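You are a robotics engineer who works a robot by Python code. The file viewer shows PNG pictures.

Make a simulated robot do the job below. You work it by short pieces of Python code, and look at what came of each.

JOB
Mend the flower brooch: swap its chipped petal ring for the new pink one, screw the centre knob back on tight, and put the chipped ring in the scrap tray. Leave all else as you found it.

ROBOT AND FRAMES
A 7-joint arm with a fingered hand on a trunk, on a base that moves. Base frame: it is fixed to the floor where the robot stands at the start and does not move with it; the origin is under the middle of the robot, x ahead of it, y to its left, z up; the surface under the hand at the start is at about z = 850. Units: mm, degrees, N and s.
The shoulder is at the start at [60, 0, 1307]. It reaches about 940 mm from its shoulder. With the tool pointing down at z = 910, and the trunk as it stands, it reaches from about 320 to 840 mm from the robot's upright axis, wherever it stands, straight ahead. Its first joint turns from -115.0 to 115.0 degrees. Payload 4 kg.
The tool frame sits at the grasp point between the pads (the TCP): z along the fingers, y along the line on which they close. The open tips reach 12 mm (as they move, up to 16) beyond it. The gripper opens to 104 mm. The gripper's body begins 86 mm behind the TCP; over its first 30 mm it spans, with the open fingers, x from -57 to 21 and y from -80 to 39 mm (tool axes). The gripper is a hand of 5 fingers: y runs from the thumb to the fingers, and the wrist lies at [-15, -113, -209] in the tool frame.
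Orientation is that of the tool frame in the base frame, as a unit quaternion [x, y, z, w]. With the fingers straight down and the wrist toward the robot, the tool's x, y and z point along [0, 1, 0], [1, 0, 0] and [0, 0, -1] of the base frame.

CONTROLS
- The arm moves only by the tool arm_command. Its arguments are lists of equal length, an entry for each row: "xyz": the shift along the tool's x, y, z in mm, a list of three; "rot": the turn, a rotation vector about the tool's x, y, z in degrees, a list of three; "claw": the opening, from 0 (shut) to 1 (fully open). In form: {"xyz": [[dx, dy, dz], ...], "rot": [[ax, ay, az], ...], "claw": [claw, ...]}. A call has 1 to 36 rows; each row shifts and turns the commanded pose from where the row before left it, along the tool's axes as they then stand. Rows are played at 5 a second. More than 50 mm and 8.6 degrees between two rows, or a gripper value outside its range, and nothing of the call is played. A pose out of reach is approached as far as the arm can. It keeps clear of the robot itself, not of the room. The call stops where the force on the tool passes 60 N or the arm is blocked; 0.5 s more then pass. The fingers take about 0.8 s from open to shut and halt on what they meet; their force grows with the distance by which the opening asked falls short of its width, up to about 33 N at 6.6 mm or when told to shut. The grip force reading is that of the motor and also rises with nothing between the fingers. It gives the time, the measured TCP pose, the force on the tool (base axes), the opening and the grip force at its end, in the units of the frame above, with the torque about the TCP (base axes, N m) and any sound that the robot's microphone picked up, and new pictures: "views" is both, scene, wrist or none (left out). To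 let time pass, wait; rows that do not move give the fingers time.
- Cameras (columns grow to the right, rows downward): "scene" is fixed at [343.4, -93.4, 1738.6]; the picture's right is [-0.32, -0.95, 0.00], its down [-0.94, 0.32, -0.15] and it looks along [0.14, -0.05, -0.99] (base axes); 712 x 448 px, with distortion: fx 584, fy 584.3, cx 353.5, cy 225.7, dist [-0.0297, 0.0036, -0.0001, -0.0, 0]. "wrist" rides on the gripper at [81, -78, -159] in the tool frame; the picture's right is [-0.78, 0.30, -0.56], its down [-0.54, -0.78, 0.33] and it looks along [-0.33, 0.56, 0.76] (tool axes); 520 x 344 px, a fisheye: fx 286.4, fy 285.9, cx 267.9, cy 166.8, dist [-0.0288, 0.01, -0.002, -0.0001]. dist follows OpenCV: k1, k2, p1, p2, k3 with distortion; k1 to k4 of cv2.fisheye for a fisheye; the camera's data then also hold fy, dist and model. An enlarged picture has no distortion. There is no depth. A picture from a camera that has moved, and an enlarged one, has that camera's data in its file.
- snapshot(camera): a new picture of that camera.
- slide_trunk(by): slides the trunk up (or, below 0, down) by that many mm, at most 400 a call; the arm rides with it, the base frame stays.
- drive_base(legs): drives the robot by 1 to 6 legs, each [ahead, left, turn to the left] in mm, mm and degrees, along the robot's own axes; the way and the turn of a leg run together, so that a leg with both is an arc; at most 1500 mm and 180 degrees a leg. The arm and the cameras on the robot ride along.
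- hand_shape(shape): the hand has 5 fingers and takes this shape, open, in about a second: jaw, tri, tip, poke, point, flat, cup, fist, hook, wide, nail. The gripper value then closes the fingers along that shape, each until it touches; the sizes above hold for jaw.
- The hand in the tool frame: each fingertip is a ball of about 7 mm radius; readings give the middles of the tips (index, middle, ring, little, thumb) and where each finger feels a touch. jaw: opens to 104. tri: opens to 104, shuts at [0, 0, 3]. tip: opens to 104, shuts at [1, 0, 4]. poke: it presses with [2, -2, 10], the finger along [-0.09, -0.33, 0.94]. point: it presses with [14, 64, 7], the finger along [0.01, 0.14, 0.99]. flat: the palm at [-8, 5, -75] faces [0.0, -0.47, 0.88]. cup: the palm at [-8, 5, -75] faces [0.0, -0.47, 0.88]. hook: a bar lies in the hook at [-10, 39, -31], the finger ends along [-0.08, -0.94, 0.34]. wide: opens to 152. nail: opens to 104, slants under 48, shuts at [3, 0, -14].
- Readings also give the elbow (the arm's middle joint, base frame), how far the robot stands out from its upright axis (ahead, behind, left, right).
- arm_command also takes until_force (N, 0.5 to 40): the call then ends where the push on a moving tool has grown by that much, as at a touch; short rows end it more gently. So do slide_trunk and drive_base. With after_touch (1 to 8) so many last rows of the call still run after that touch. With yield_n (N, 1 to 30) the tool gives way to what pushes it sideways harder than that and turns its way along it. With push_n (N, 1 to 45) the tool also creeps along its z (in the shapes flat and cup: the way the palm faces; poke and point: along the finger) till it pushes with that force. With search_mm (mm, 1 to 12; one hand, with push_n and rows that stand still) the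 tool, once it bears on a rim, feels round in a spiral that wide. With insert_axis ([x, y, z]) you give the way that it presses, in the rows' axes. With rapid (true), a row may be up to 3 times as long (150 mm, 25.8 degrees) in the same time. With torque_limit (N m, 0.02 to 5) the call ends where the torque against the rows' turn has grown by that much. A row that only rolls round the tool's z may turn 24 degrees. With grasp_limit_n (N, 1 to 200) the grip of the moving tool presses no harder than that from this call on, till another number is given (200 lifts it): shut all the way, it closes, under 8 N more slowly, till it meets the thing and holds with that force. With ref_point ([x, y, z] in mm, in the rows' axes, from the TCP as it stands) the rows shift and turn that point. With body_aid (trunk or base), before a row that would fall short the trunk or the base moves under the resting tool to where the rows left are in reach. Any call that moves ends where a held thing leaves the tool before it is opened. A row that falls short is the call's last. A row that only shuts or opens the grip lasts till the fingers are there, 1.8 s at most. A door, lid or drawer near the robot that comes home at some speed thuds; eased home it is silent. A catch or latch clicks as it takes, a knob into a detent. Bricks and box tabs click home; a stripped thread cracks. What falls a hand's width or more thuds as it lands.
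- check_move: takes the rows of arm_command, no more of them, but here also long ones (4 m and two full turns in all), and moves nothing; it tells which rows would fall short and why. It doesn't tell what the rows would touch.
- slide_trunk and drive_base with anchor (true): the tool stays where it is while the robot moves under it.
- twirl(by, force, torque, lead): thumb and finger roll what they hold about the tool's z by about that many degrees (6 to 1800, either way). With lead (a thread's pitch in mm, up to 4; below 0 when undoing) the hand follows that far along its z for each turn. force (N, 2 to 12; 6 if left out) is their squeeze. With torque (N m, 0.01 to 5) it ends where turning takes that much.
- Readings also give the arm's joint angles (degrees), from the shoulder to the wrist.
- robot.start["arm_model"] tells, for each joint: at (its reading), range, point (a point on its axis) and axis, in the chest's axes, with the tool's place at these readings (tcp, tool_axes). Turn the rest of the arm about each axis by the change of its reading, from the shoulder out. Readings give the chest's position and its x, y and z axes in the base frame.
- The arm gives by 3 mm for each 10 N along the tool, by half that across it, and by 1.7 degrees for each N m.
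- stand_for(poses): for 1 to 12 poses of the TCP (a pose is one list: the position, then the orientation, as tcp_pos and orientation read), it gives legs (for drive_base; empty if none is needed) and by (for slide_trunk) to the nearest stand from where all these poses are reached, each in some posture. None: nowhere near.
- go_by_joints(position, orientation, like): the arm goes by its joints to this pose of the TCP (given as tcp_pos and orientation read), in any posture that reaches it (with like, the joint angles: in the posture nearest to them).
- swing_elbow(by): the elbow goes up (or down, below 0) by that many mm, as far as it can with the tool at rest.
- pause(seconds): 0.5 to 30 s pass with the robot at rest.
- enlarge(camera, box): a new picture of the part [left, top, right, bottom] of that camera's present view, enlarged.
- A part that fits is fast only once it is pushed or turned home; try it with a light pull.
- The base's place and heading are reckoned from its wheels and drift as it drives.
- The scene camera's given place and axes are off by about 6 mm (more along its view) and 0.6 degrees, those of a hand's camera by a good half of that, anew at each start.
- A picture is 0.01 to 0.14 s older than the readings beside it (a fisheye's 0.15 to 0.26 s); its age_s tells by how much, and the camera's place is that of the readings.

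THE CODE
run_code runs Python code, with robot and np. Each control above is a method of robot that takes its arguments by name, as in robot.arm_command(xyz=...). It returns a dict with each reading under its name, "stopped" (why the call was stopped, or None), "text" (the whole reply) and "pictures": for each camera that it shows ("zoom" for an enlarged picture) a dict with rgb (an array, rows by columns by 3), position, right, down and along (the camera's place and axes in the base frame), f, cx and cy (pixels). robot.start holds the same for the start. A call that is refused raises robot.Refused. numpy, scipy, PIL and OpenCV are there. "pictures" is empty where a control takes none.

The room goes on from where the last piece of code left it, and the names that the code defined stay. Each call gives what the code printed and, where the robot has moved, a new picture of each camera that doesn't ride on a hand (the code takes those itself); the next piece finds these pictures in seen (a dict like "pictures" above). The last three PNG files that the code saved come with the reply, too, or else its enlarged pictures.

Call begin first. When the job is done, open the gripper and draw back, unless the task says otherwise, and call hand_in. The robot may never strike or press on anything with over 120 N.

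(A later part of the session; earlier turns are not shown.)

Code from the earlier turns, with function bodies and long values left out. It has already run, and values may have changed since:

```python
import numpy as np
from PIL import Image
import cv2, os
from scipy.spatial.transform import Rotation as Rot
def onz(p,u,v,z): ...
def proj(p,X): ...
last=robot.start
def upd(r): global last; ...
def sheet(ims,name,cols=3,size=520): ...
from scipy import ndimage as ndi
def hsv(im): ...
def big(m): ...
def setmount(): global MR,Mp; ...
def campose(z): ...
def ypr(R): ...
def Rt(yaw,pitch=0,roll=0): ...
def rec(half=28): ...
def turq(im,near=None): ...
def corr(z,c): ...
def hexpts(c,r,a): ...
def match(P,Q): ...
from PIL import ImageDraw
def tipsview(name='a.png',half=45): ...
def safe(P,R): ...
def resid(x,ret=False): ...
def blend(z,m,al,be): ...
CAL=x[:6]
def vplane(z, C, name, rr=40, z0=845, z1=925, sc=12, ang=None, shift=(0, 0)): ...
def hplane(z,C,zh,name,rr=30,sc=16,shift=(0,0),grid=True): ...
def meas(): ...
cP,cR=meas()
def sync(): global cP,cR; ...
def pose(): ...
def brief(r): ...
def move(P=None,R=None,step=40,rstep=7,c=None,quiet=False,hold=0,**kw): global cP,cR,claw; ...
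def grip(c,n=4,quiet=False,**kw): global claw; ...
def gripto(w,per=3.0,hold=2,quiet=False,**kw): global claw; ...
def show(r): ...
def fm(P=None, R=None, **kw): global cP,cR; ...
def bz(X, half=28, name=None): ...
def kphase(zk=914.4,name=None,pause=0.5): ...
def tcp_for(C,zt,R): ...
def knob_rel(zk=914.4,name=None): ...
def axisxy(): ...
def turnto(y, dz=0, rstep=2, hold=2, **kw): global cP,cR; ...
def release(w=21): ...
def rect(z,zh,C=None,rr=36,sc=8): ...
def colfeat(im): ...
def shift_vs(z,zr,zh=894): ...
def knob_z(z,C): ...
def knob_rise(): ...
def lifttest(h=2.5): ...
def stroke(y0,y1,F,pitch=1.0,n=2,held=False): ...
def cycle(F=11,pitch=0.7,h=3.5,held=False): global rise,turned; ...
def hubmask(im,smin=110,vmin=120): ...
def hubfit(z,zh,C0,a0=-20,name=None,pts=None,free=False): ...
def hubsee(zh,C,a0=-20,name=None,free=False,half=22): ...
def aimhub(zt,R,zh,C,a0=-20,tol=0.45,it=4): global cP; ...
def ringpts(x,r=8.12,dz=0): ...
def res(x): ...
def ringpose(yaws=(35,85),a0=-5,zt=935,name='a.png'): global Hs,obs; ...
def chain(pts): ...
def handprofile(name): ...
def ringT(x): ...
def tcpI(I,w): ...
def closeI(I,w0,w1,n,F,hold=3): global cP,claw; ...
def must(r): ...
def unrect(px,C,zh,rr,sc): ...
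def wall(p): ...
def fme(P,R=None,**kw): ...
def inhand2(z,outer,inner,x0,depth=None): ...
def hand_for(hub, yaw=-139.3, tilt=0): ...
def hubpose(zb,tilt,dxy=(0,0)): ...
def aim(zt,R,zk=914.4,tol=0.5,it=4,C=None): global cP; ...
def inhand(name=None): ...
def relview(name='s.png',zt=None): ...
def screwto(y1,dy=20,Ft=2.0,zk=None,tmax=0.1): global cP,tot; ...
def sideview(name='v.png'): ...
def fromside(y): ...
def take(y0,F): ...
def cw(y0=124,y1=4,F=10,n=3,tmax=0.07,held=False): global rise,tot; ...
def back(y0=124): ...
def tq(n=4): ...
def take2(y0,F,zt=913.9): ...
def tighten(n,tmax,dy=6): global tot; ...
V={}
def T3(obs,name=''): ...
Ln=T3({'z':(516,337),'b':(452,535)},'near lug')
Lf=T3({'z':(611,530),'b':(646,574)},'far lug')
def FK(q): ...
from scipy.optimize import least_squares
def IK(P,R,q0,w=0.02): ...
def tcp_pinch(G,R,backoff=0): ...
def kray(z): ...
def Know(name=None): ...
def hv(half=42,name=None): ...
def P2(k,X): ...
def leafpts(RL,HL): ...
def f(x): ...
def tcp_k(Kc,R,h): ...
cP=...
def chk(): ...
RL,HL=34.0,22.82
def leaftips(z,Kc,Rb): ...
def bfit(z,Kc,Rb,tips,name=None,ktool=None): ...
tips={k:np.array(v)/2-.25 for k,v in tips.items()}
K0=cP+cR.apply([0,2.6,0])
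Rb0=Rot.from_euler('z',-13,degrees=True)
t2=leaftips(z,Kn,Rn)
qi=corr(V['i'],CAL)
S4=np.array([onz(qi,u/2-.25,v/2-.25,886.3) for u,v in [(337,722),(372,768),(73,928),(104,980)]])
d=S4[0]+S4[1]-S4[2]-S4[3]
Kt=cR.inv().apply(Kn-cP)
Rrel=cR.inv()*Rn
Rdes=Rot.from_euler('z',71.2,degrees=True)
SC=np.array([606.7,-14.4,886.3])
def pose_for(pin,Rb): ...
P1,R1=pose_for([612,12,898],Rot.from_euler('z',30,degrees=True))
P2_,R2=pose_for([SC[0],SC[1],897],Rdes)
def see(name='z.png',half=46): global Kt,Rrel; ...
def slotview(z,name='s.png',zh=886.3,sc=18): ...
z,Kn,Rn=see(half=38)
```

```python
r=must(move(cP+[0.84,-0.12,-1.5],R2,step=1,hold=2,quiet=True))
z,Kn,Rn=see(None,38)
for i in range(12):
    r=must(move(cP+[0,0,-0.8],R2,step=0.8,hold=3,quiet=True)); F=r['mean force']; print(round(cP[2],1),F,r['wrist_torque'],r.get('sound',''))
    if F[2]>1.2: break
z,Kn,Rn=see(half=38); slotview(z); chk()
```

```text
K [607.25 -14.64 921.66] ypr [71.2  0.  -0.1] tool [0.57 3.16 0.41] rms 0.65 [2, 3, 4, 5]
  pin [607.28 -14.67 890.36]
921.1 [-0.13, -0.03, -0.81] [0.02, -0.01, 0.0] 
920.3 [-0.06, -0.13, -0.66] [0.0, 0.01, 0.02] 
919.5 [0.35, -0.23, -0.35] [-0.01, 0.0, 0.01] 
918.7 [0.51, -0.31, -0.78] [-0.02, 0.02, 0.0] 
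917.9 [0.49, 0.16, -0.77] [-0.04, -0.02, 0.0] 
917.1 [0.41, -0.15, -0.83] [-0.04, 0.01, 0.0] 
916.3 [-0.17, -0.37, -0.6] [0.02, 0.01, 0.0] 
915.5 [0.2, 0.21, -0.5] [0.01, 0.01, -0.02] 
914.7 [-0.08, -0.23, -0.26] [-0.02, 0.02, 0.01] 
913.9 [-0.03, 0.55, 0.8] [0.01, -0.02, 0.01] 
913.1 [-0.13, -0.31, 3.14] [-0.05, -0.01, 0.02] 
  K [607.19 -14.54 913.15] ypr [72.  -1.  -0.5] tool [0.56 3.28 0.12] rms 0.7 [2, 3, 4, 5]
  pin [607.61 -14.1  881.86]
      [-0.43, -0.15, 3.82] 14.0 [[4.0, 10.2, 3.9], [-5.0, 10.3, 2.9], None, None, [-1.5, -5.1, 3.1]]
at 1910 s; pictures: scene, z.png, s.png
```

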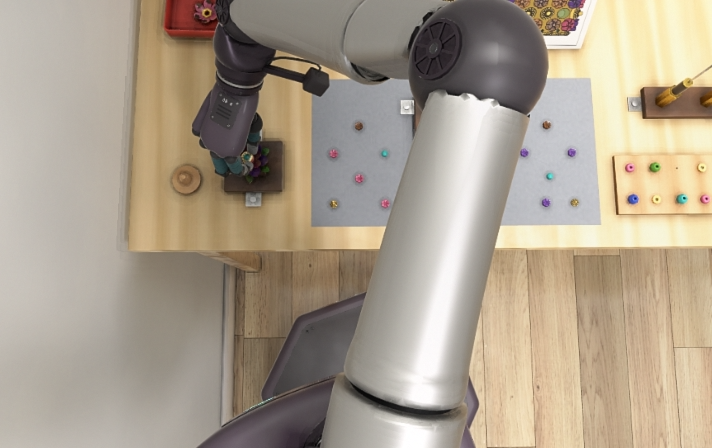

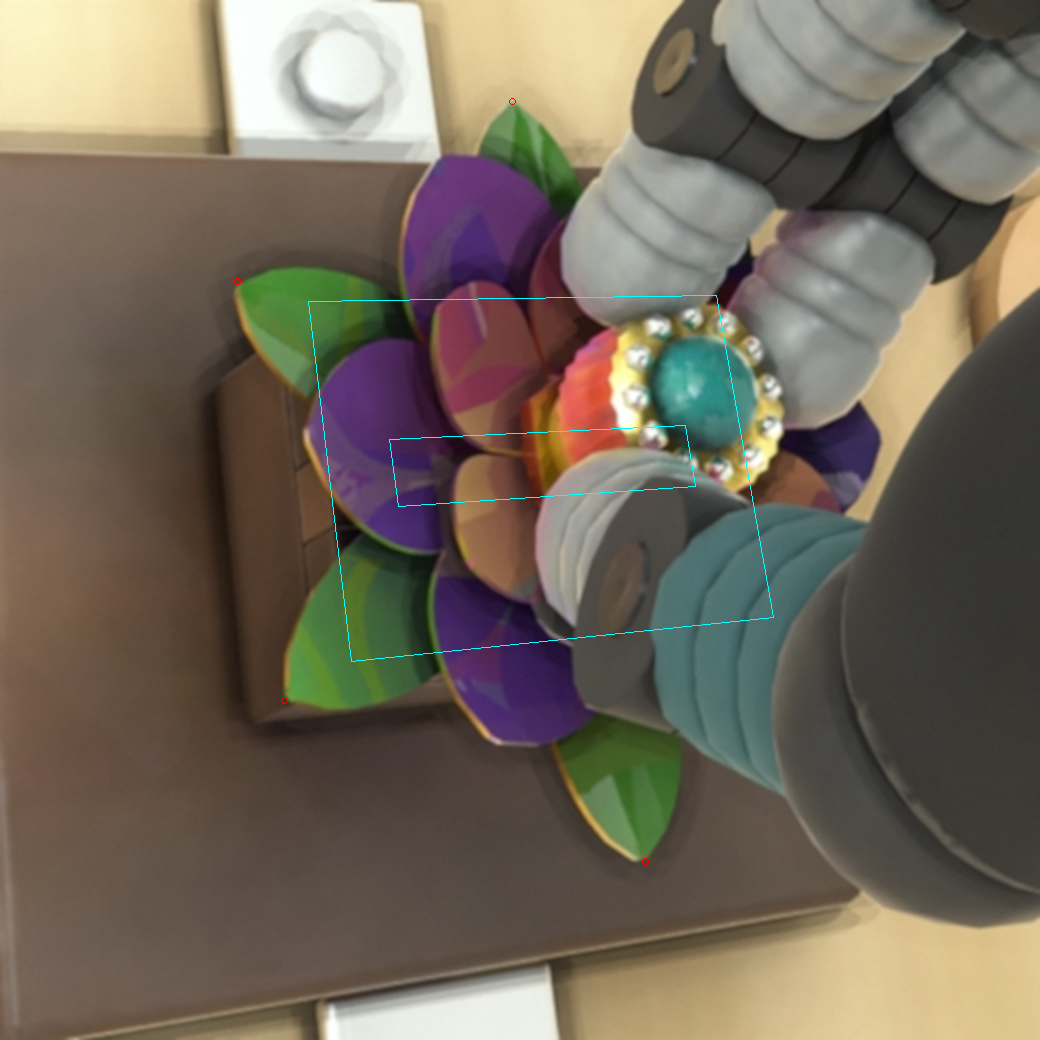

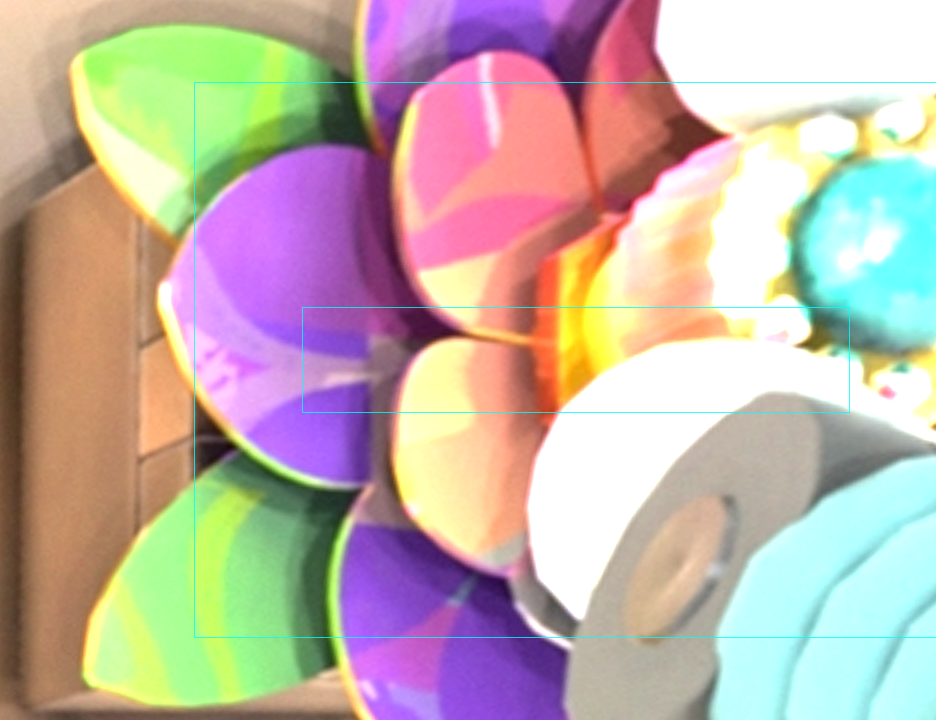

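```python
r=must(move(cP+[0,0,1.0],R2,step=0.5,hold=2,quiet=True)); print(r['mean force'])
gripto(8,per=2,hold=2,grasp_limit_n=5,quiet=True); r=gripto(17.5,per=1.0,hold=2)
r=must(move(cP+[0,0,11],R2,step=2,hold=2,quiet=True))
OFF=np.array([-0.2,1.8,0.]); BC=np.array([607.1,-14.5]); rise=0
fme(tcp_for(BC,926,Rt(130)),Rt(130),step=2,rstep=2)
aim(925,Rt(130),zk=914.4,tol=0.5,it=4)
def state(name=None,yaw0=68):
    upd(robot.pause(seconds=0.5)); z=bz([BC[0],BC[1],900],40,name)
    K0=np.r_[BC,914.4]; Rb0=Rot.from_euler('z',yaw0,degrees=True)
    tips=leaftips(z,K0,Rb0); Kn,Rn=bfit(z,K0,Rb0,tips); tips=leaftips(z,Kn,Rn); Kn,Rn=bfit(z,Kn,Rn,tips)
    X,ph,a=kphase(914.4,pause=0); yb=Rn.as_euler('ZYX',degrees=True)[0]
    print('  phase',round(ph,1),'brooch yaw',round(yb,1),'relative',round((ph-yb)%30,1)); return Kn,Rn,(ph-yb)%30
Kn,Rn,rel0=state('z.png')
```

```text
[0.26, -0.63, 1.07]
t 1915.8 c 17.5 w 18.0 g 0.0 I [9.6, 13.7, 3.9] T [-1.0, -13.1, 2.3] F [0.21, -0.54, 2.18] T [-0.03, 0.0, -0.01] {'touch': [None, None, None, None, [2.8, -13.2, 9.6]]} None
t 1918.8 cmd [608.1 -16.  926. ] [130.   0.   0.] err [-0.1  0.3 -1.7] [-0.1 -0.1 -0.1] F [0.27, -0.32, 0.0] T [0.04, 0.0, 0.0] w 19.7 g 0.1 stop None
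    joints [34.8, 73.6, 45.7, 84.2, -20.8, 62.9, -121.1] elbow [460.7, -240.2, 1357.4] wall 448
  aim [ 0.61 -1.48] [-0.6  1.2 -0.5] phase 12.8 
  aim [ 0.9  -0.92] [-1.1  0.1  0.3] phase 12.6 
  aim [-0.08  0.4 ] [-0.1 -1.1 -0.6] phase 13.3 
  K [607.01 -13.54 913.58] ypr [72.1 -0.4 -0.3] tool [-0.75  2.59 11.16] rms 0.59 [2, 3, 4, 5]
  K [607.1  -13.26 913.51] ypr [73.2  1.  -0. ] tool [-1.    2.76 11.24] rms 1.58 [1, 2, 3, 4, 5]
  phase 13.3 brooch yaw 73.2 relative 0.1
at 1923 s; pictures: scene, z.png
```

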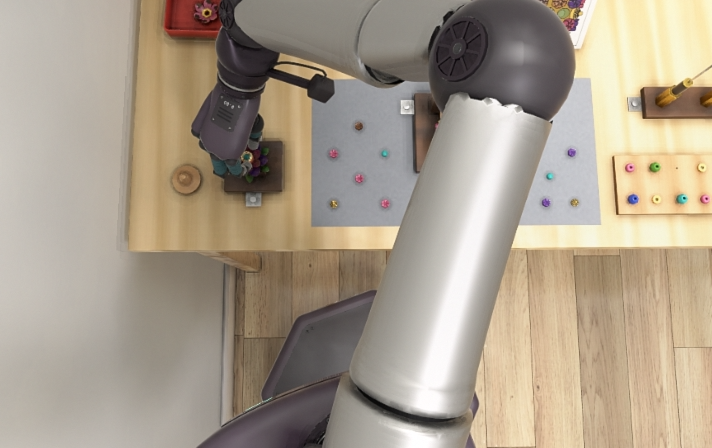

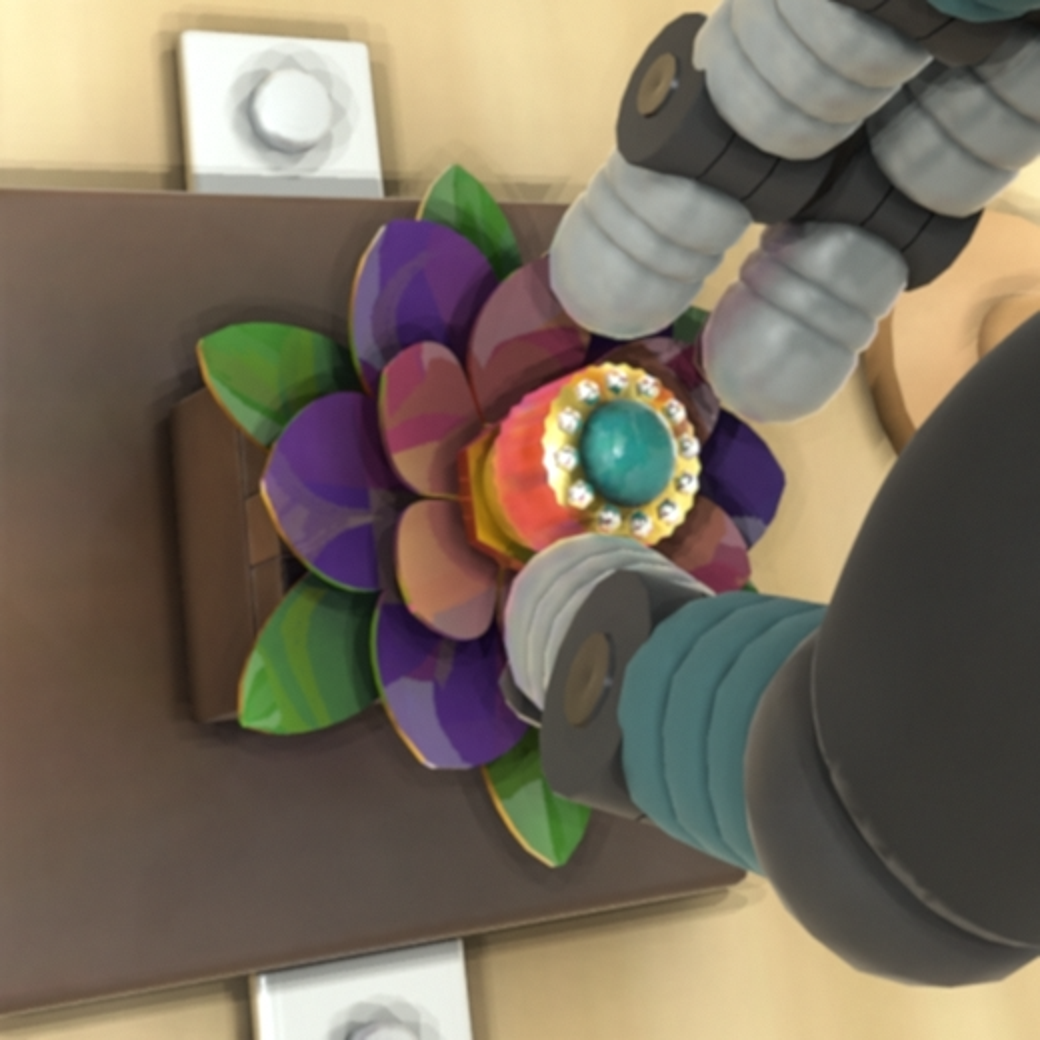

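```python
ZK=913.8
def tsum(r):
    t=r.get('touch')
    if not t or any(t[i] is None for i in (0,1,4)): return None
    return t[0][1]-t[1][1], t[4][0]
def seat(y0,dz=-0.6):
    R=Rt(y0)
    r=must(move(tcp_for(BC,ZK+2.6,R),R,step=2,hold=2,quiet=True)); print(' down',r['mean force'],r.get('touch'))
    r=gripto(13,per=1.0,hold=2,grasp_limit_n=2,quiet=True); print(' near',r['width'],r['mean force'],r.get('touch'))
    r=must(move(tcp_for(BC,ZK+dz,R),R,step=0.8,hold=2,quiet=True)); print(' low',r['mean force'],r.get('touch'))
    r=gripto(7,per=1.5,hold=2,grasp_limit_n=6,quiet=True)
    r=gripto(0,per=2,hold=3,grasp_limit_n=10,quiet=True)
    X,ph,a=kphase(ZK); t=last.get('touch')
    print(' grip',X.round(1),'ph',round(ph,1),'F',last['mean force'],'T',last['wrist_torque'],'w',last['width'],t)
    if t is None or any(t[i] is None or np.hypot(t[i][0]-OFF[0],t[i][1]-OFF[1])>10.5 for i in (0,1,4)): raise Exception('bad grip')
aim(925,Rt(130),zk=ZK,tol=0.5,it=4)
seat(130)
b,_=inhand('z.png')
```

```text
aim [-0.14  0.76] [ 0.2 -1.2 -0.5] phase 13.3 
  aim [-0.2   0.26] [ 0.6 -1.2 -0. ] phase 13.2 
 down [0.28, 0.18, -0.23] None
 near 14.6 [-0.18, 0.05, 0.24] [None, [-5.6, 9.1, 4.3], None, None, [-0.9, -5.9, 2.6]]
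 low [-0.24, 0.14, 2.62] [[4.0, 8.7, 4.5], [-4.9, 9.5, 3.9], None, None, [1.3, -10.2, 6.1]]
 grip [607.1 -14.5 913.8] ph 12.8 F [0.09, -0.48, 0.87] T [0.04, 0.03, -0.03] w 13.1 [[5.1, 8.0, 2.9], [-6.6, 8.6, 3.7], None, None, [-0.8, -6.3, 2.5]]
  turq px [303.3 261.4] X [607.24 -13.94 913.  ] tool [-0.67  2.14  0.2 ] [[5.4, 8.7, 2.5], [-5.6, 8.5, 3.9], None, None, [-0.6, -5.3, 1.8]]
at 1935 s; pictures: scene, z.png
```

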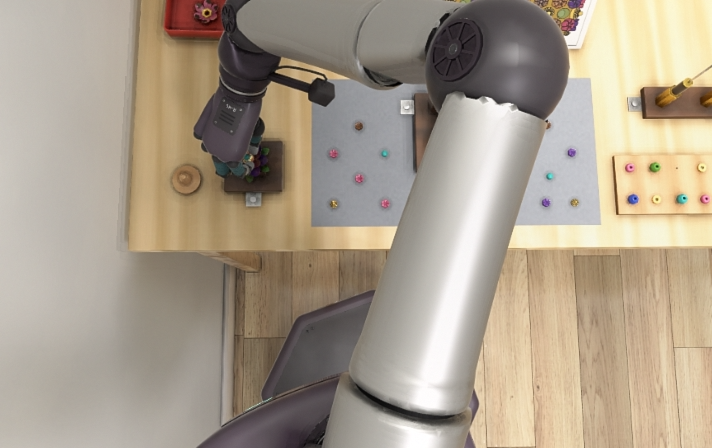

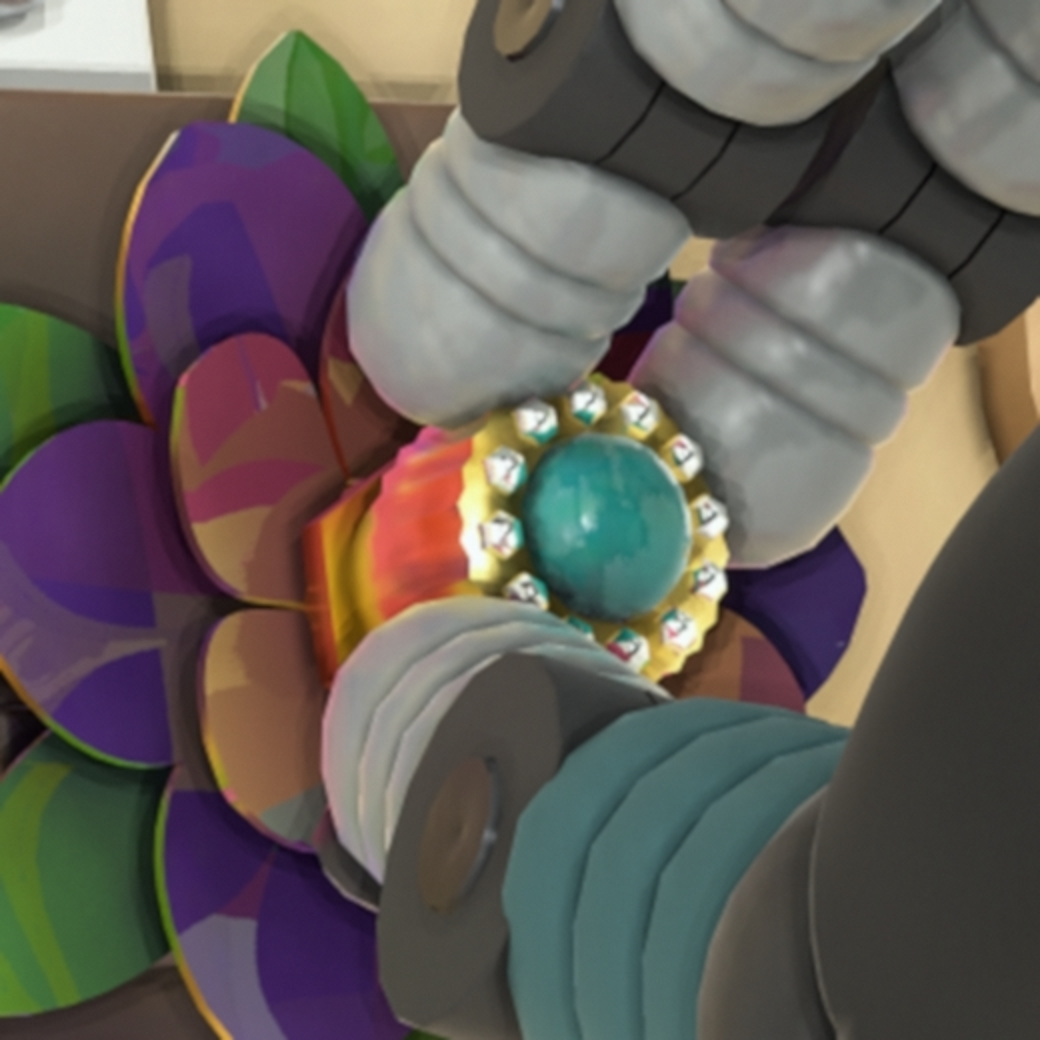

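```python
def snug(F=19,n=4,dy=8,tmax=0.175,slack=0):
    global cP
    y=ypr(cR)[0]; rec=[]
    try:
        if slack: y-=slack; r=must(turnto(y,dz=-0.4,rstep=2,hold=2)); print(' slack',r['wrist_torque'],r['mean force'],tsum(r))
        r=gripto(0,hold=2,grasp_limit_n=F,quiet=True)
        for i in range(n):
            y-=dy
            r=turnto(y,dz=float(np.clip(0.15*(r['mean force'][2]-2.5),-0.3,0.3)),rstep=2.7,hold=2)
            s=tsum(r); rec.append((y,r,robot.snapshot(camera='wrist')['pictures']['wrist']))
            print('  ',round(y,1),'T',r['wrist_torque'],'F',r['mean force'],'g',r['grip_force'],'w',r['width'],r.get('touch'),r['stopped'],r.get('sound',''))
            if r['stopped'] or r.get('sound') or s is None or abs(s[0])>3.2 or s[1]>1.8 or r['wrist_torque'][2]>tmax or np.linalg.norm(r['mean force'][:2])>4: break
    finally:
        r=gripto(0,hold=2,grasp_limit_n=8,quiet=True)
    X,ph,a=kphase(ZK); print(' eased',X.round(1),'ph',round(ph,1),'g',last['grip_force'],'T',last['wrist_torque'],last.get('touch'))
    return rec
rec=snug(slack=8)
b,_=inhand('z.png')
```

```text
slack [-0.02, -0.02, -0.01] [-0.55, -1.25, 2.12] (-1.1999999999999993, -0.6)
   114.0 T [-0.02, 0.01, 0.09] F [-0.51, -0.42, 2.01] g 18.8 w 10.1 [[4.5, 7.2, 3.7], [-5.0, 9.2, 4.1], None, None, [-0.5, -5.9, 2.3]] None 
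   106.0 T [0.03, -0.01, 0.1] F [-0.99, -0.45, 1.52] g 19.0 w 10.1 [[4.9, 6.7, 3.5], [-7.3, 8.7, 4.0], None, None, [-0.8, -4.9, 2.2]] None 
   98.0 T [0.03, 0.01, 0.15] F [0.02, 1.11, 1.81] g 18.8 w 9.8 [[5.7, 8.0, 3.6], [-7.5, 8.3, 4.3], None, None, [-0.2, -5.0, 1.9]] None 
   90.0 T [0.04, 0.02, 0.1] F [-0.72, 0.24, 1.73] g 19.1 w 9.6 [[5.8, 7.9, 3.2], [-7.6, 8.5, 3.4], None, None, [-0.4, -5.0, 2.1]] None 
 eased [607.8 -15.6 913.8] ph 14.6 g 7.8 T [0.06, 0.0, 0.06] [[4.9, 6.9, 3.2], [-6.2, 9.1, 4.0], None, None, [0.9, -6.1, 3.5]]
  turq px [311.1 272.4] X [608.82 -14.76 912.15] tool [-1.92  1.54  0.2 ] [[5.5, 6.8, 5.5], [-6.6, 8.8, 3.0], None, None, [-0.1, -6.3, 2.5]]
at 1944 s; pictures: scene, z.png
```

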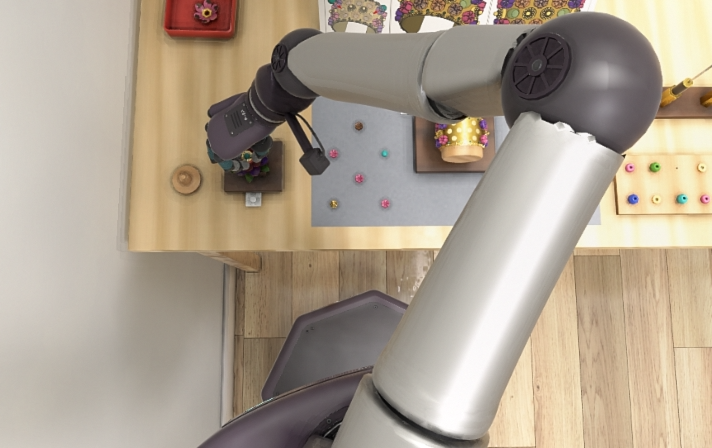

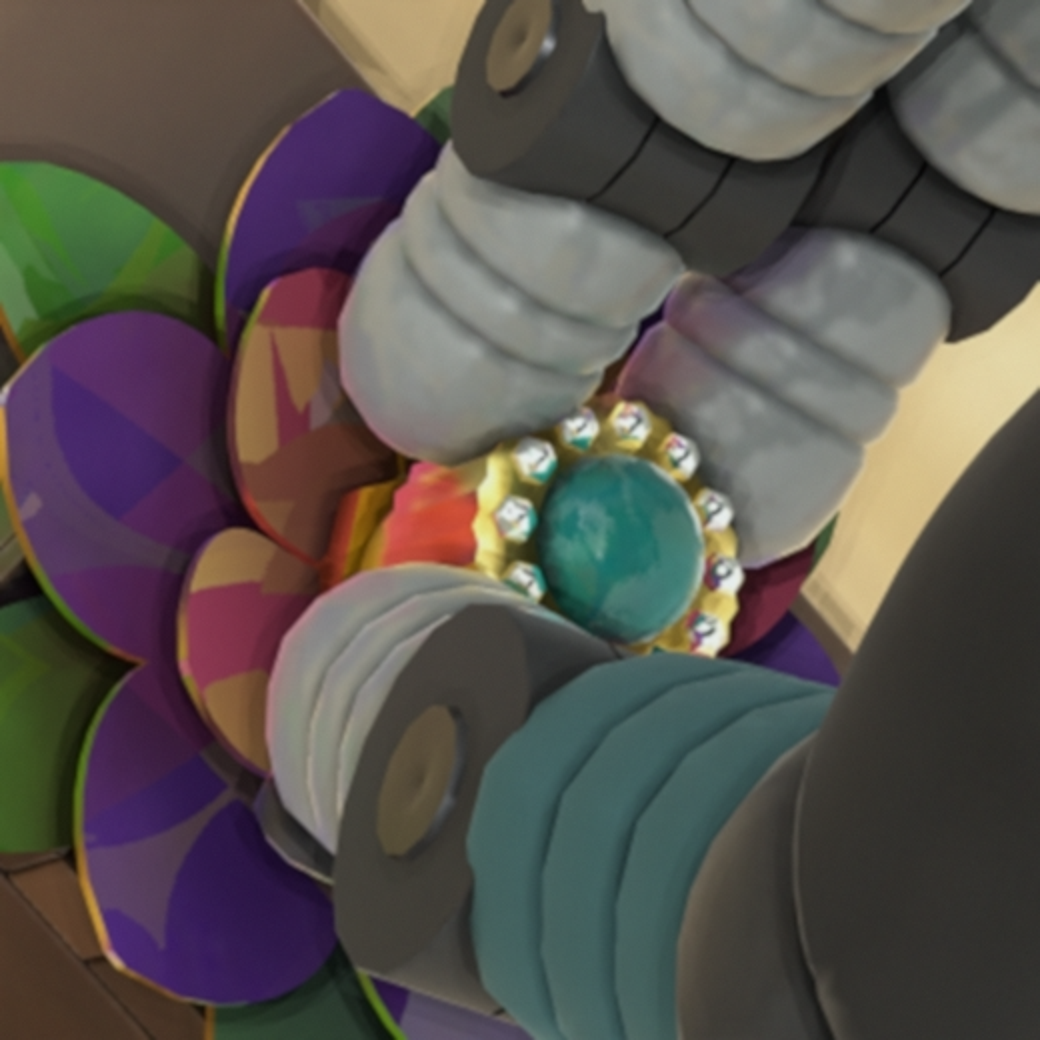

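```python
def letgo(y0=124):
    r=must(move(cP+[0,0,0.8],step=0.8,hold=1,quiet=True))
    gripto(8,per=2,hold=2,grasp_limit_n=4,quiet=True); r=gripto(14.5,per=1.0,hold=2,quiet=True); print(' open',r['mean force'],r.get('touch'))
    r=must(move(cP+[0,0,2.5],step=1.2,hold=1,quiet=True)); r=gripto(18,per=1.0,hold=2,quiet=True); print(' open',r['mean force'],r.get('touch'))
    r=must(move([cP[0],cP[1],925],step=2.5,hold=1,quiet=True))
    r=must(turnto(y0,rstep=6))
    aim(925,Rt(y0),zk=ZK,tol=0.5,it=4)
def state(name=None,yaw0=66):
    upd(robot.pause(seconds=0.5)); z=bz([BC[0],BC[1],900],40,name)
    K0=np.r_[BC,ZK]; Rb0=Rot.from_euler('z',yaw0,degrees=True); Kn,Rn=K0,Rb0
    for j in range(2):
        tips=leaftips(z,Kn,Rn); tips={k:v for k,v in tips.items() if k in (2,3,4,5)}; Kn,Rn=bfit(z,Kn,Rn,tips)
    X,ph,a=kphase(ZK,pause=0); yb=Rn.as_euler('ZYX',degrees=True)[0]
    print('  phase',round(ph,1),'brooch yaw',round(yb,1),'relative',round((ph-yb)%30,1)); return Kn,Rn,(ph-yb)%30
letgo(124)
Kn,Rn,rel1=state('z.png')
```

```text
open [-1.02, 0.24, 1.14] [[4.6, 8.1, 4.3], None, None, None, [-0.1, -10.0, 7.4]]
 open [-0.16, 0.03, -0.15] None
  aim [-0.05 -0.48] [-0.4 -0.8  0.9] phase 16.4 
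  K [607.18 -13.23 911.46] ypr [70.5 -0.6 -0.5] tool [-0.98  2.81 13.93] rms 0.89 [2, 3, 4, 5]
  K [607.03 -14.88 913.8 ] ypr [71.7 -1.4 -0.5] tool [ 0.06  1.52 11.59] rms 0.78 [2, 3, 4, 5]
  phase 16.2 brooch yaw 71.7 relative 4.5
at 1956 s; pictures: scene, z.png
```

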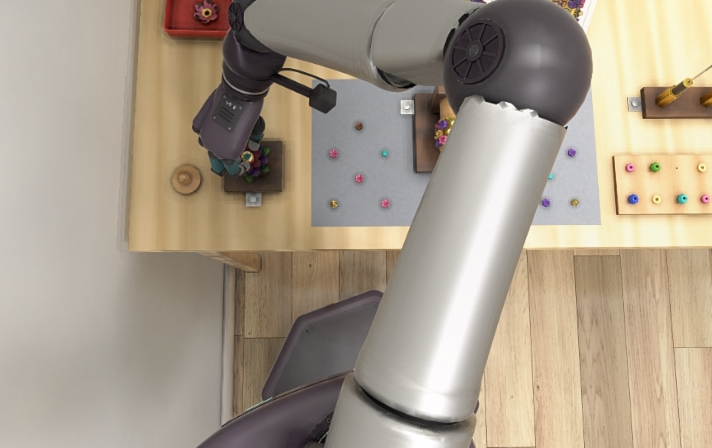

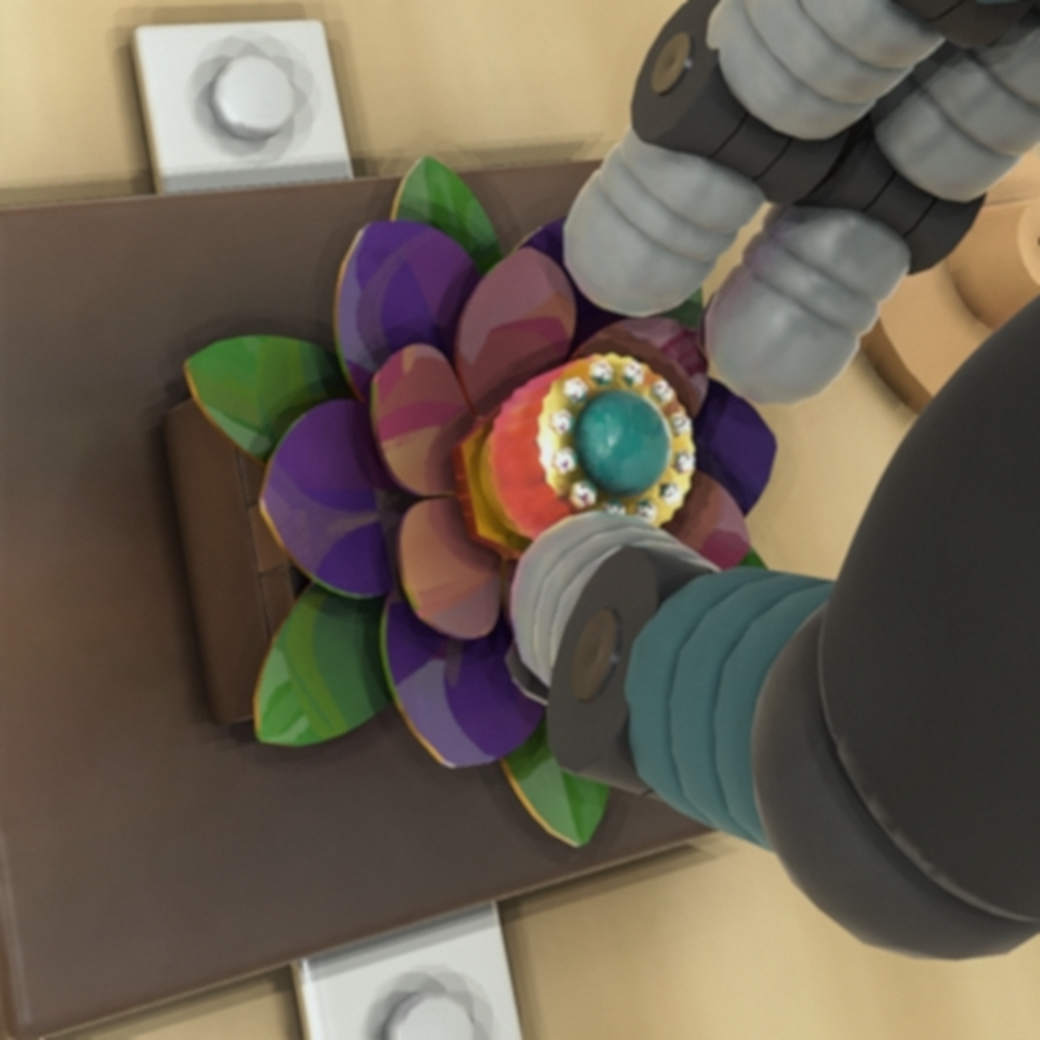

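```python
def phase_of(z,P,R,zk):
    q=dict(z); q['position']=P+R.apply(Mp); q['right'],q['down'],q['along']=(R*MR).as_matrix().T; q=corr(q,CAL)
    c,m=turq(z['rgb'],np.array([300,260])); X=onz(q,*c,zk); t=np.radians(np.arange(0,360,2.)); acc=0; b=z['rgb'][...,2].astype('f4')
    for rr in (6.3,6.7,7.1):
        U=np.array([proj(q,X+[rr*np.cos(a),rr*np.sin(a),-0.3]) for a in t]).astype('f4')
        s=cv2.remap(np.ascontiguousarray(b),U[None,:,0],U[None,:,1],cv2.INTER_LINEAR)[0]; acc=acc+np.mean((s-s.mean())*np.exp(12j*t))
    return X,(np.degrees(np.angle(acc))/12)%30
def snug(F=19,n=5,dy=6,tmax=0.18,slack=0):
    global cP
    y=ypr(cR)[0]; rec=[]
    def shot(r): rec.append((cP.copy(),cR,robot.enlarge(camera='wrist',box=[232,182,292,242])['pictures']['zoom'],r))
    try:
        shot(last)
        if slack: y-=slack; r=must(turnto(y,dz=-0.3,rstep=2,hold=2)); shot(r)
        r=gripto(0,hold=2,grasp_limit_n=F,quiet=True)
        for i in range(n):
            y-=dy
            r=turnto(y,dz=float(np.clip(0.15*(r['mean force'][2]-2.0),-0.2,0.3)),rstep=3,hold=2)
            s=tsum(r); shot(r)
            if r['stopped'] or r.get('sound') or s is None or abs(s[0])>3.2 or s[1]>1.8 or r['wrist_torque'][2]>tmax or np.linalg.norm(r['mean force'][:2])>4: break
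    finally:
        r=gripto(0,hold=2,grasp_limit_n=7,quiet=True)
    shot(r)
    for P,R,z,r in rec:
        X,ph=phase_of(z,P,R,ZK); print('  ',ypr(R)[0].round(1),X.round(1),'ph',round(ph,1),'T',r['wrist_torque'],'F',r.get('mean force'),'g',r['grip_force'],r.get('touch'),r['stopped'],r.get('sound',''))
    sheet([z['rgb'] for _,_,z,_ in rec],'s.png',cols=4,size=400)
    return rec
r=must(turnto(131,rstep=4)); aim(925,Rt(131),zk=ZK,tol=0.5,it=3)
seat(131,dz=-0.4)
rec=snug(slack=6)
letgo(131)
Kn,Rn,rel2=state('z.png',71)
```

```text
aim [0.65 0.03] [-0.3 -1.7  0.1] phase 16.5 
  aim [0.61 0.04] [-0.3 -1.6  0.1] phase 16.6 
  aim [-0.45  0.08] [ 0.1 -1.4  0.8] phase 16.9 
 down [0.18, 0.05, -0.51] None
 near 14.8 [0.1, 0.16, 0.02] [None, [-5.6, 9.3, 3.4], None, None, [-0.8, -6.5, 3.0]]
 low [-0.41, -0.53, 2.09] [[10.6, 11.7, 9.6], [-4.7, 9.3, 4.6], None, None, [0.0, -7.0, 3.9]]
 grip [606.2 -14.6 913.8] ph 16.3 F [0.65, -0.94, 0.85] T [-0.02, -0.03, 0.07] w 12.6 [[5.7, 9.5, 2.5], [-6.6, 9.2, 4.3], None, None, [1.5, -12.1, 8.9]]
Traceback (most recent call last):
  File "code149", line 29, in <module>
    seat(131,dz=-0.4)
    ~~~~^^^^^^^^^^^^^
  File "code146", line 15, in seat
    if t is None or any(t[i] is None or np.hypot(t[i][0]-OFF[0],t[i][1]-OFF[1])>10.5 for i in (0,1,4)): raise Exception('bad grip')
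                                                                                                        ^^^^^^^^^^^^^^^^^^^^^^^^^^^
Exception: bad grip
at 1969 s; pictures: scene, 3067_zoom.png, 3072_zoom.png, 3080_zoom.png
```

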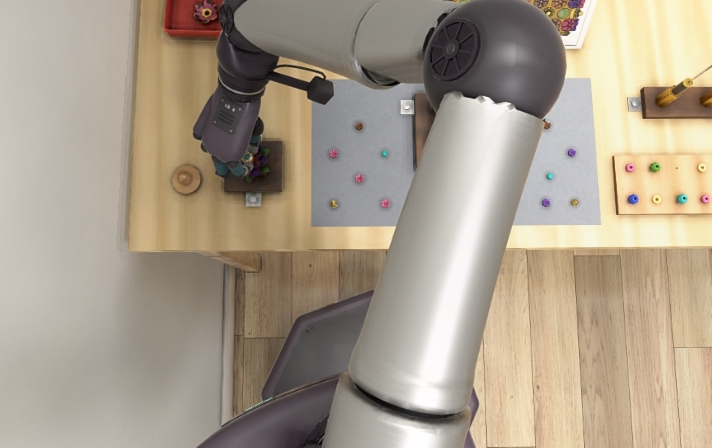

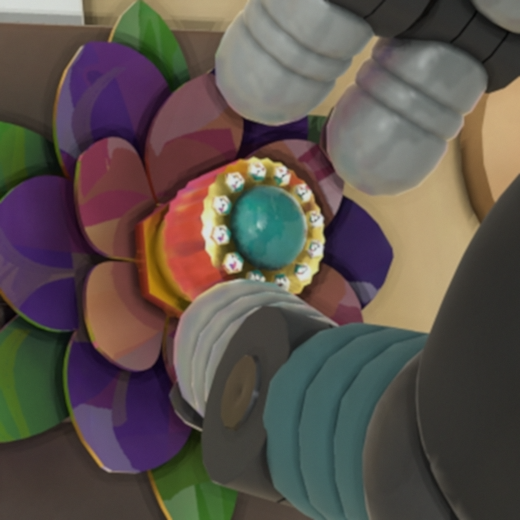

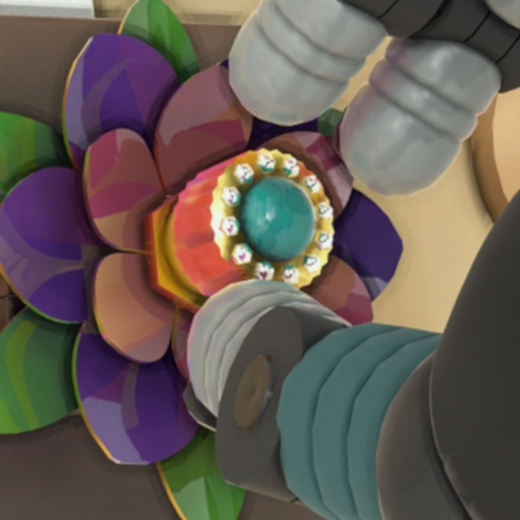

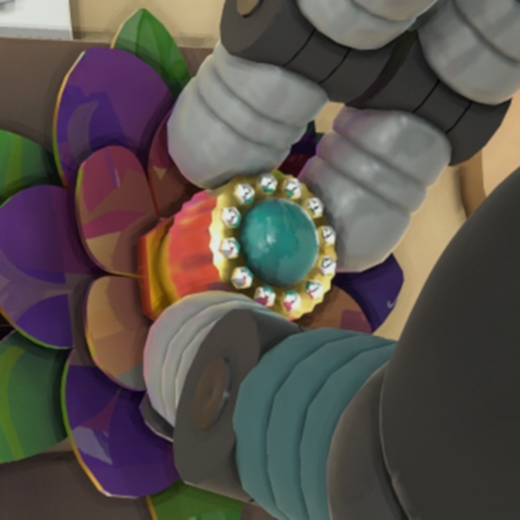

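```python
def regrip(dz):
    r=gripto(8,per=2,hold=2,grasp_limit_n=2,quiet=True); r=gripto(13,per=1,hold=2,quiet=True)
    r=must(move(cP+[0,0,dz],step=0.6,hold=2,quiet=True)); print(' moved',r['mean force'],r.get('touch'))
    r=gripto(7,per=1.5,hold=2,grasp_limit_n=6,quiet=True)
    r=gripto(0,per=2,hold=3,grasp_limit_n=10,quiet=True)
    X,ph,a=kphase(ZK); t=last.get('touch')
    print(' grip',X.round(1),'ph',round(ph,1),'F',last['mean force'],'T',last['wrist_torque'],'w',last['width'],t)
    if t is None or any(t[i] is None or np.hypot(t[i][0]-OFF[0],t[i][1]-OFF[1])>10.5 for i in (0,1,4)): raise Exception('bad grip')
regrip(1.0)
rec=snug(slack=6)
letgo(131)
Kn,Rn,rel2=state('z.png',71)
```

```text
moved [-0.37, 0.06, 1.97] [[11.8, 14.7, 11.5], None, None, None, [-4.7, -16.0, 12.5]]
 grip [606.1 -14.4 913.8] ph 16.4 F [0.5, 0.18, 0.59] T [0.03, -0.03, 0.01] w 8.7 [[4.9, 8.9, 4.3], [-6.5, 9.3, 4.0], None, None, [-0.6, -6.2, 3.2]]
   131.0 [606.2 -14.4 913.8] ph 16.4 T [0.03, -0.03, 0.01] F [0.5, 0.18, 0.59] g 10.2 [[4.9, 8.9, 4.3], [-6.5, 9.3, 4.0], None, None, [-0.6, -6.2, 3.2]] None 
   125.0 [606.5 -14.4 913.8] ph 15.0 T [0.01, 0.0, 0.02] F [0.86, 0.47, 1.76] g 9.6 [[4.6, 8.9, 4.2], [-5.1, 8.9, 5.5], None, None, [-1.1, -5.6, 2.9]] None 
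   119.0 [606.7 -13.4 913.8] ph 14.3 T [-0.01, -0.01, 0.07] F [-0.87, -0.89, 1.97] g 18.9 [[5.0, 8.0, 4.1], [-6.9, 9.4, 3.9], None, None, [-1.5, -4.8, 3.8]] None 
   113.0 [606.2 -12.7 913.8] ph 13.2 T [0.03, 0.01, 0.1] F [-0.39, -1.83, 1.88] g 18.8 [[6.6, 8.4, 4.4], [-7.3, 8.3, 3.7], None, None, [-2.2, -5.2, 2.3]] None 
   107.0 [606.4 -12.7 913.8] ph 10.8 T [0.02, 0.01, 0.09] F [-0.71, -0.87, 1.15] g 18.7 [[6.3, 8.6, 4.3], [-6.9, 8.4, 3.8], None, None, [-2.0, -4.8, 1.9]] None 
   101.0 [606.2 -13.1 913.8] ph 8.8 T [0.04, 0.01, 0.17] F [-0.16, -0.55, 2.05] g 18.8 [[6.8, 7.9, 3.0], [-7.1, 8.5, 4.2], None, None, [-0.5, -5.4, 1.8]] None 
   95.0 [606.3 -12.9 913.8] ph 2.0 T [0.04, -0.02, 0.1] F [0.91, 0.8, 1.67] g 19.5 [[6.2, 8.2, 3.8], [-5.7, 7.6, 4.0], None, None, [-0.8, -4.9, 1.8]] None 
   95.0 [605.7 -13.7 913.8] ph 0.9 T [0.01, -0.01, 0.07] F [0.87, 0.38, 2.67] g 7.0 [[5.2, 8.8, 4.1], [-5.7, 8.0, 2.4], None, None, [0.7, -6.8, 5.0]] None 
 open [1.22, 0.46, 2.86] [[5.0, 16.3, 12.3], None, None, None, [2.4, -14.3, 8.6]]
 open [0.27, -0.29, -0.07] None
  aim [-0.52  0.46] [ 0.7 -0.7  0.2] phase 3.7 
  aim [-0.53  0.45] [ 0.6 -0.7  0.2] phase 3.6 
  aim [ 0.3  -0.39] [ 0.  -0.2  0.4] phase 3.6 
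  K [607.37 -15.66 915.28] ypr [71.8 -1.3 -0.6] tool [0.36 0.75 9.9 ] rms 0.75 [2, 3, 4, 5]
  K [607.37 -15.65 915.28] ypr [71.8 -1.3 -0.6] tool [0.36 0.75 9.9 ] rms 0.75 [2, 3, 4, 5]
  phase 3.7 brooch yaw 71.8 relative 21.8
at 2000 s; pictures: scene, s.png, z.png
```

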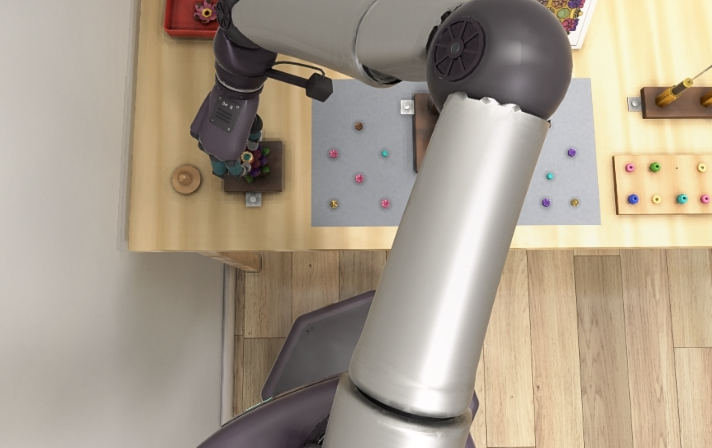

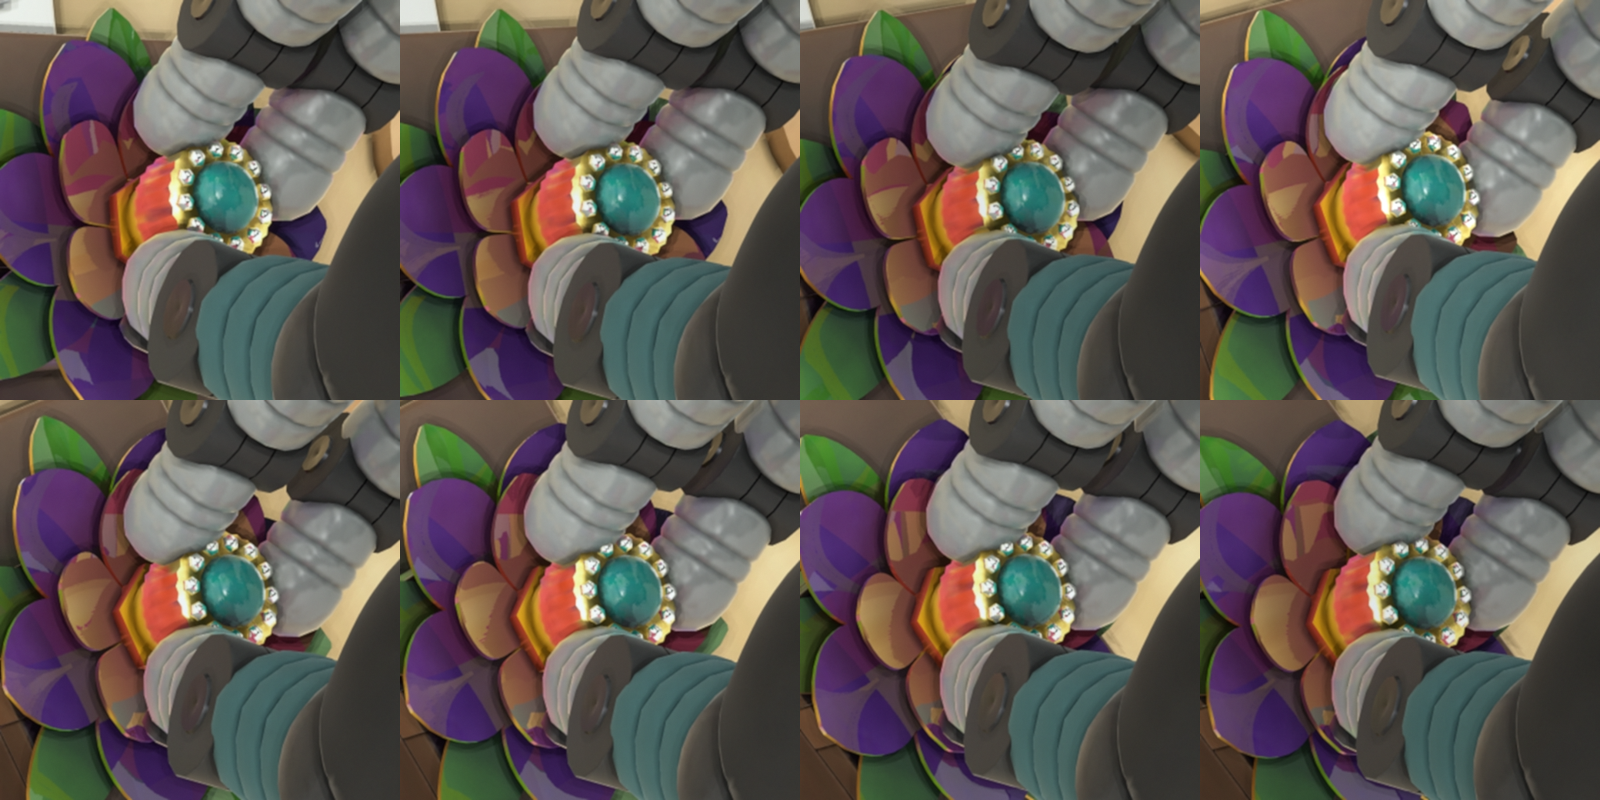

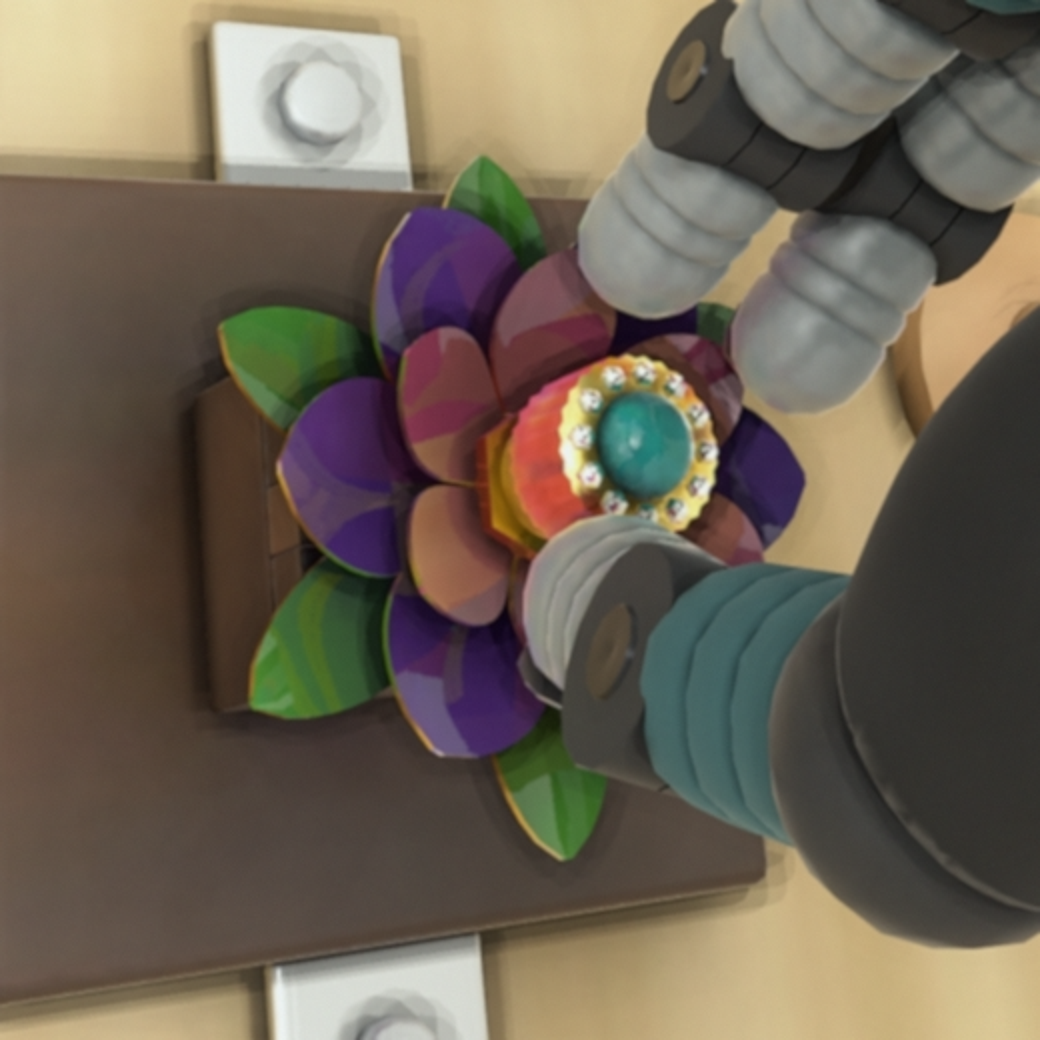

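```python
def snug(F=19,n=4,dy=9,tmax=0.2,slack=8):
    global cP
    y=ypr(cR)[0]; rec=[]
    def shot(r): rec.append((cP.copy(),cR,robot.enlarge(camera='wrist',box=[232,182,292,242])['pictures']['zoom'],r))
    try:
        shot(last)
        if slack: y-=slack; r=must(turnto(y,dz=-0.3,rstep=2,hold=2)); shot(r)
        r=gripto(0,hold=2,grasp_limit_n=F,quiet=True)
        for i in range(n):
            y-=dy
            r=turnto(y,dz=float(np.clip(0.15*(r['mean force'][2]-2.0),-0.2,0.3)),rstep=3,hold=2)
            s=tsum(r); shot(r); t=r.get('touch')
            if r['stopped'] or r.get('sound') or s is None or abs(s[0])>3.2 or s[1]>1.8 or t[0][0]-t[1][0]>14.5 or t[4][1]>-3.8 or r['wrist_torque'][2]>tmax or np.linalg.norm(r['mean force'][:2])>4: break
    finally:
        r=gripto(0,hold=2,grasp_limit_n=7,quiet=True)
    shot(r)
    for P,R,z,r in rec:
        X,ph=phase_of(z,P,R,ZK); print('  ',ypr(R)[0].round(1),X.round(1),'ph',round(ph,1),'T',r['wrist_torque'],'F',r.get('mean force'),'g',r['grip_force'],r.get('touch'),r['stopped'],r.get('sound',''))
    sheet([z['rgb'] for _,_,z,_ in rec],'s.png',cols=4,size=400)
    return rec
try: seat(131,dz=0.3)
except Exception as e:
    print(e); regrip(0.8)
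rec=snug()
letgo(131)
Kn,Rn,rel3=state('z.png',71)
```

```text
down [0.12, -0.02, 0.95] [[11.6, 16.4, 11.8], None, None, None, None]
 near 16.0 [-0.04, 0.2, 0.01] [None, [-6.0, 8.1, 3.0], None, None, [-0.1, -5.8, 1.6]]
 low [0.85, 0.02, 2.6] [[13.0, 14.1, 11.2], [-9.2, 13.0, 6.5], None, None, [-0.5, -9.2, 4.9]]
 grip [606.8 -14.  913.8] ph 2.7 F [0.89, 0.0, 2.75] T [0.02, -0.03, 0.0] w 9.9 [[5.1, 8.2, 3.8], [-5.7, 8.7, 3.4], None, None, [2.0, -12.5, 7.6]]
bad grip
 moved [0.06, -0.14, 3.13] [[9.6, 11.4, 8.1], [-10.2, 12.9, 5.8], None, None, [-2.8, -10.4, 6.8]]
 grip [606.8 -13.6 913.8] ph 2.4 F [0.87, -0.53, -0.29] T [-0.02, -0.07, 0.06] w 11.5 [[5.1, 7.7, 3.9], [-5.8, 8.4, 2.9], None, None, [2.1, -11.2, 7.1]]
Traceback (most recent call last):
  File "code151", line 23, in <module>
    print(e); regrip(0.8)
              ~~~~~~^^^^^
  File "code150", line 8, in regrip
    if t is None or any(t[i] is None or np.hypot(t[i][0]-OFF[0],t[i][1]-OFF[1])>10.5 for i in (0,1,4)): raise Exception('bad grip')
                                                                                                        ^^^^^^^^^^^^^^^^^^^^^^^^^^^
Exception: bad grip
at 2016 s; pictures: scene, 3141_zoom.png, 3149_zoom.png
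```

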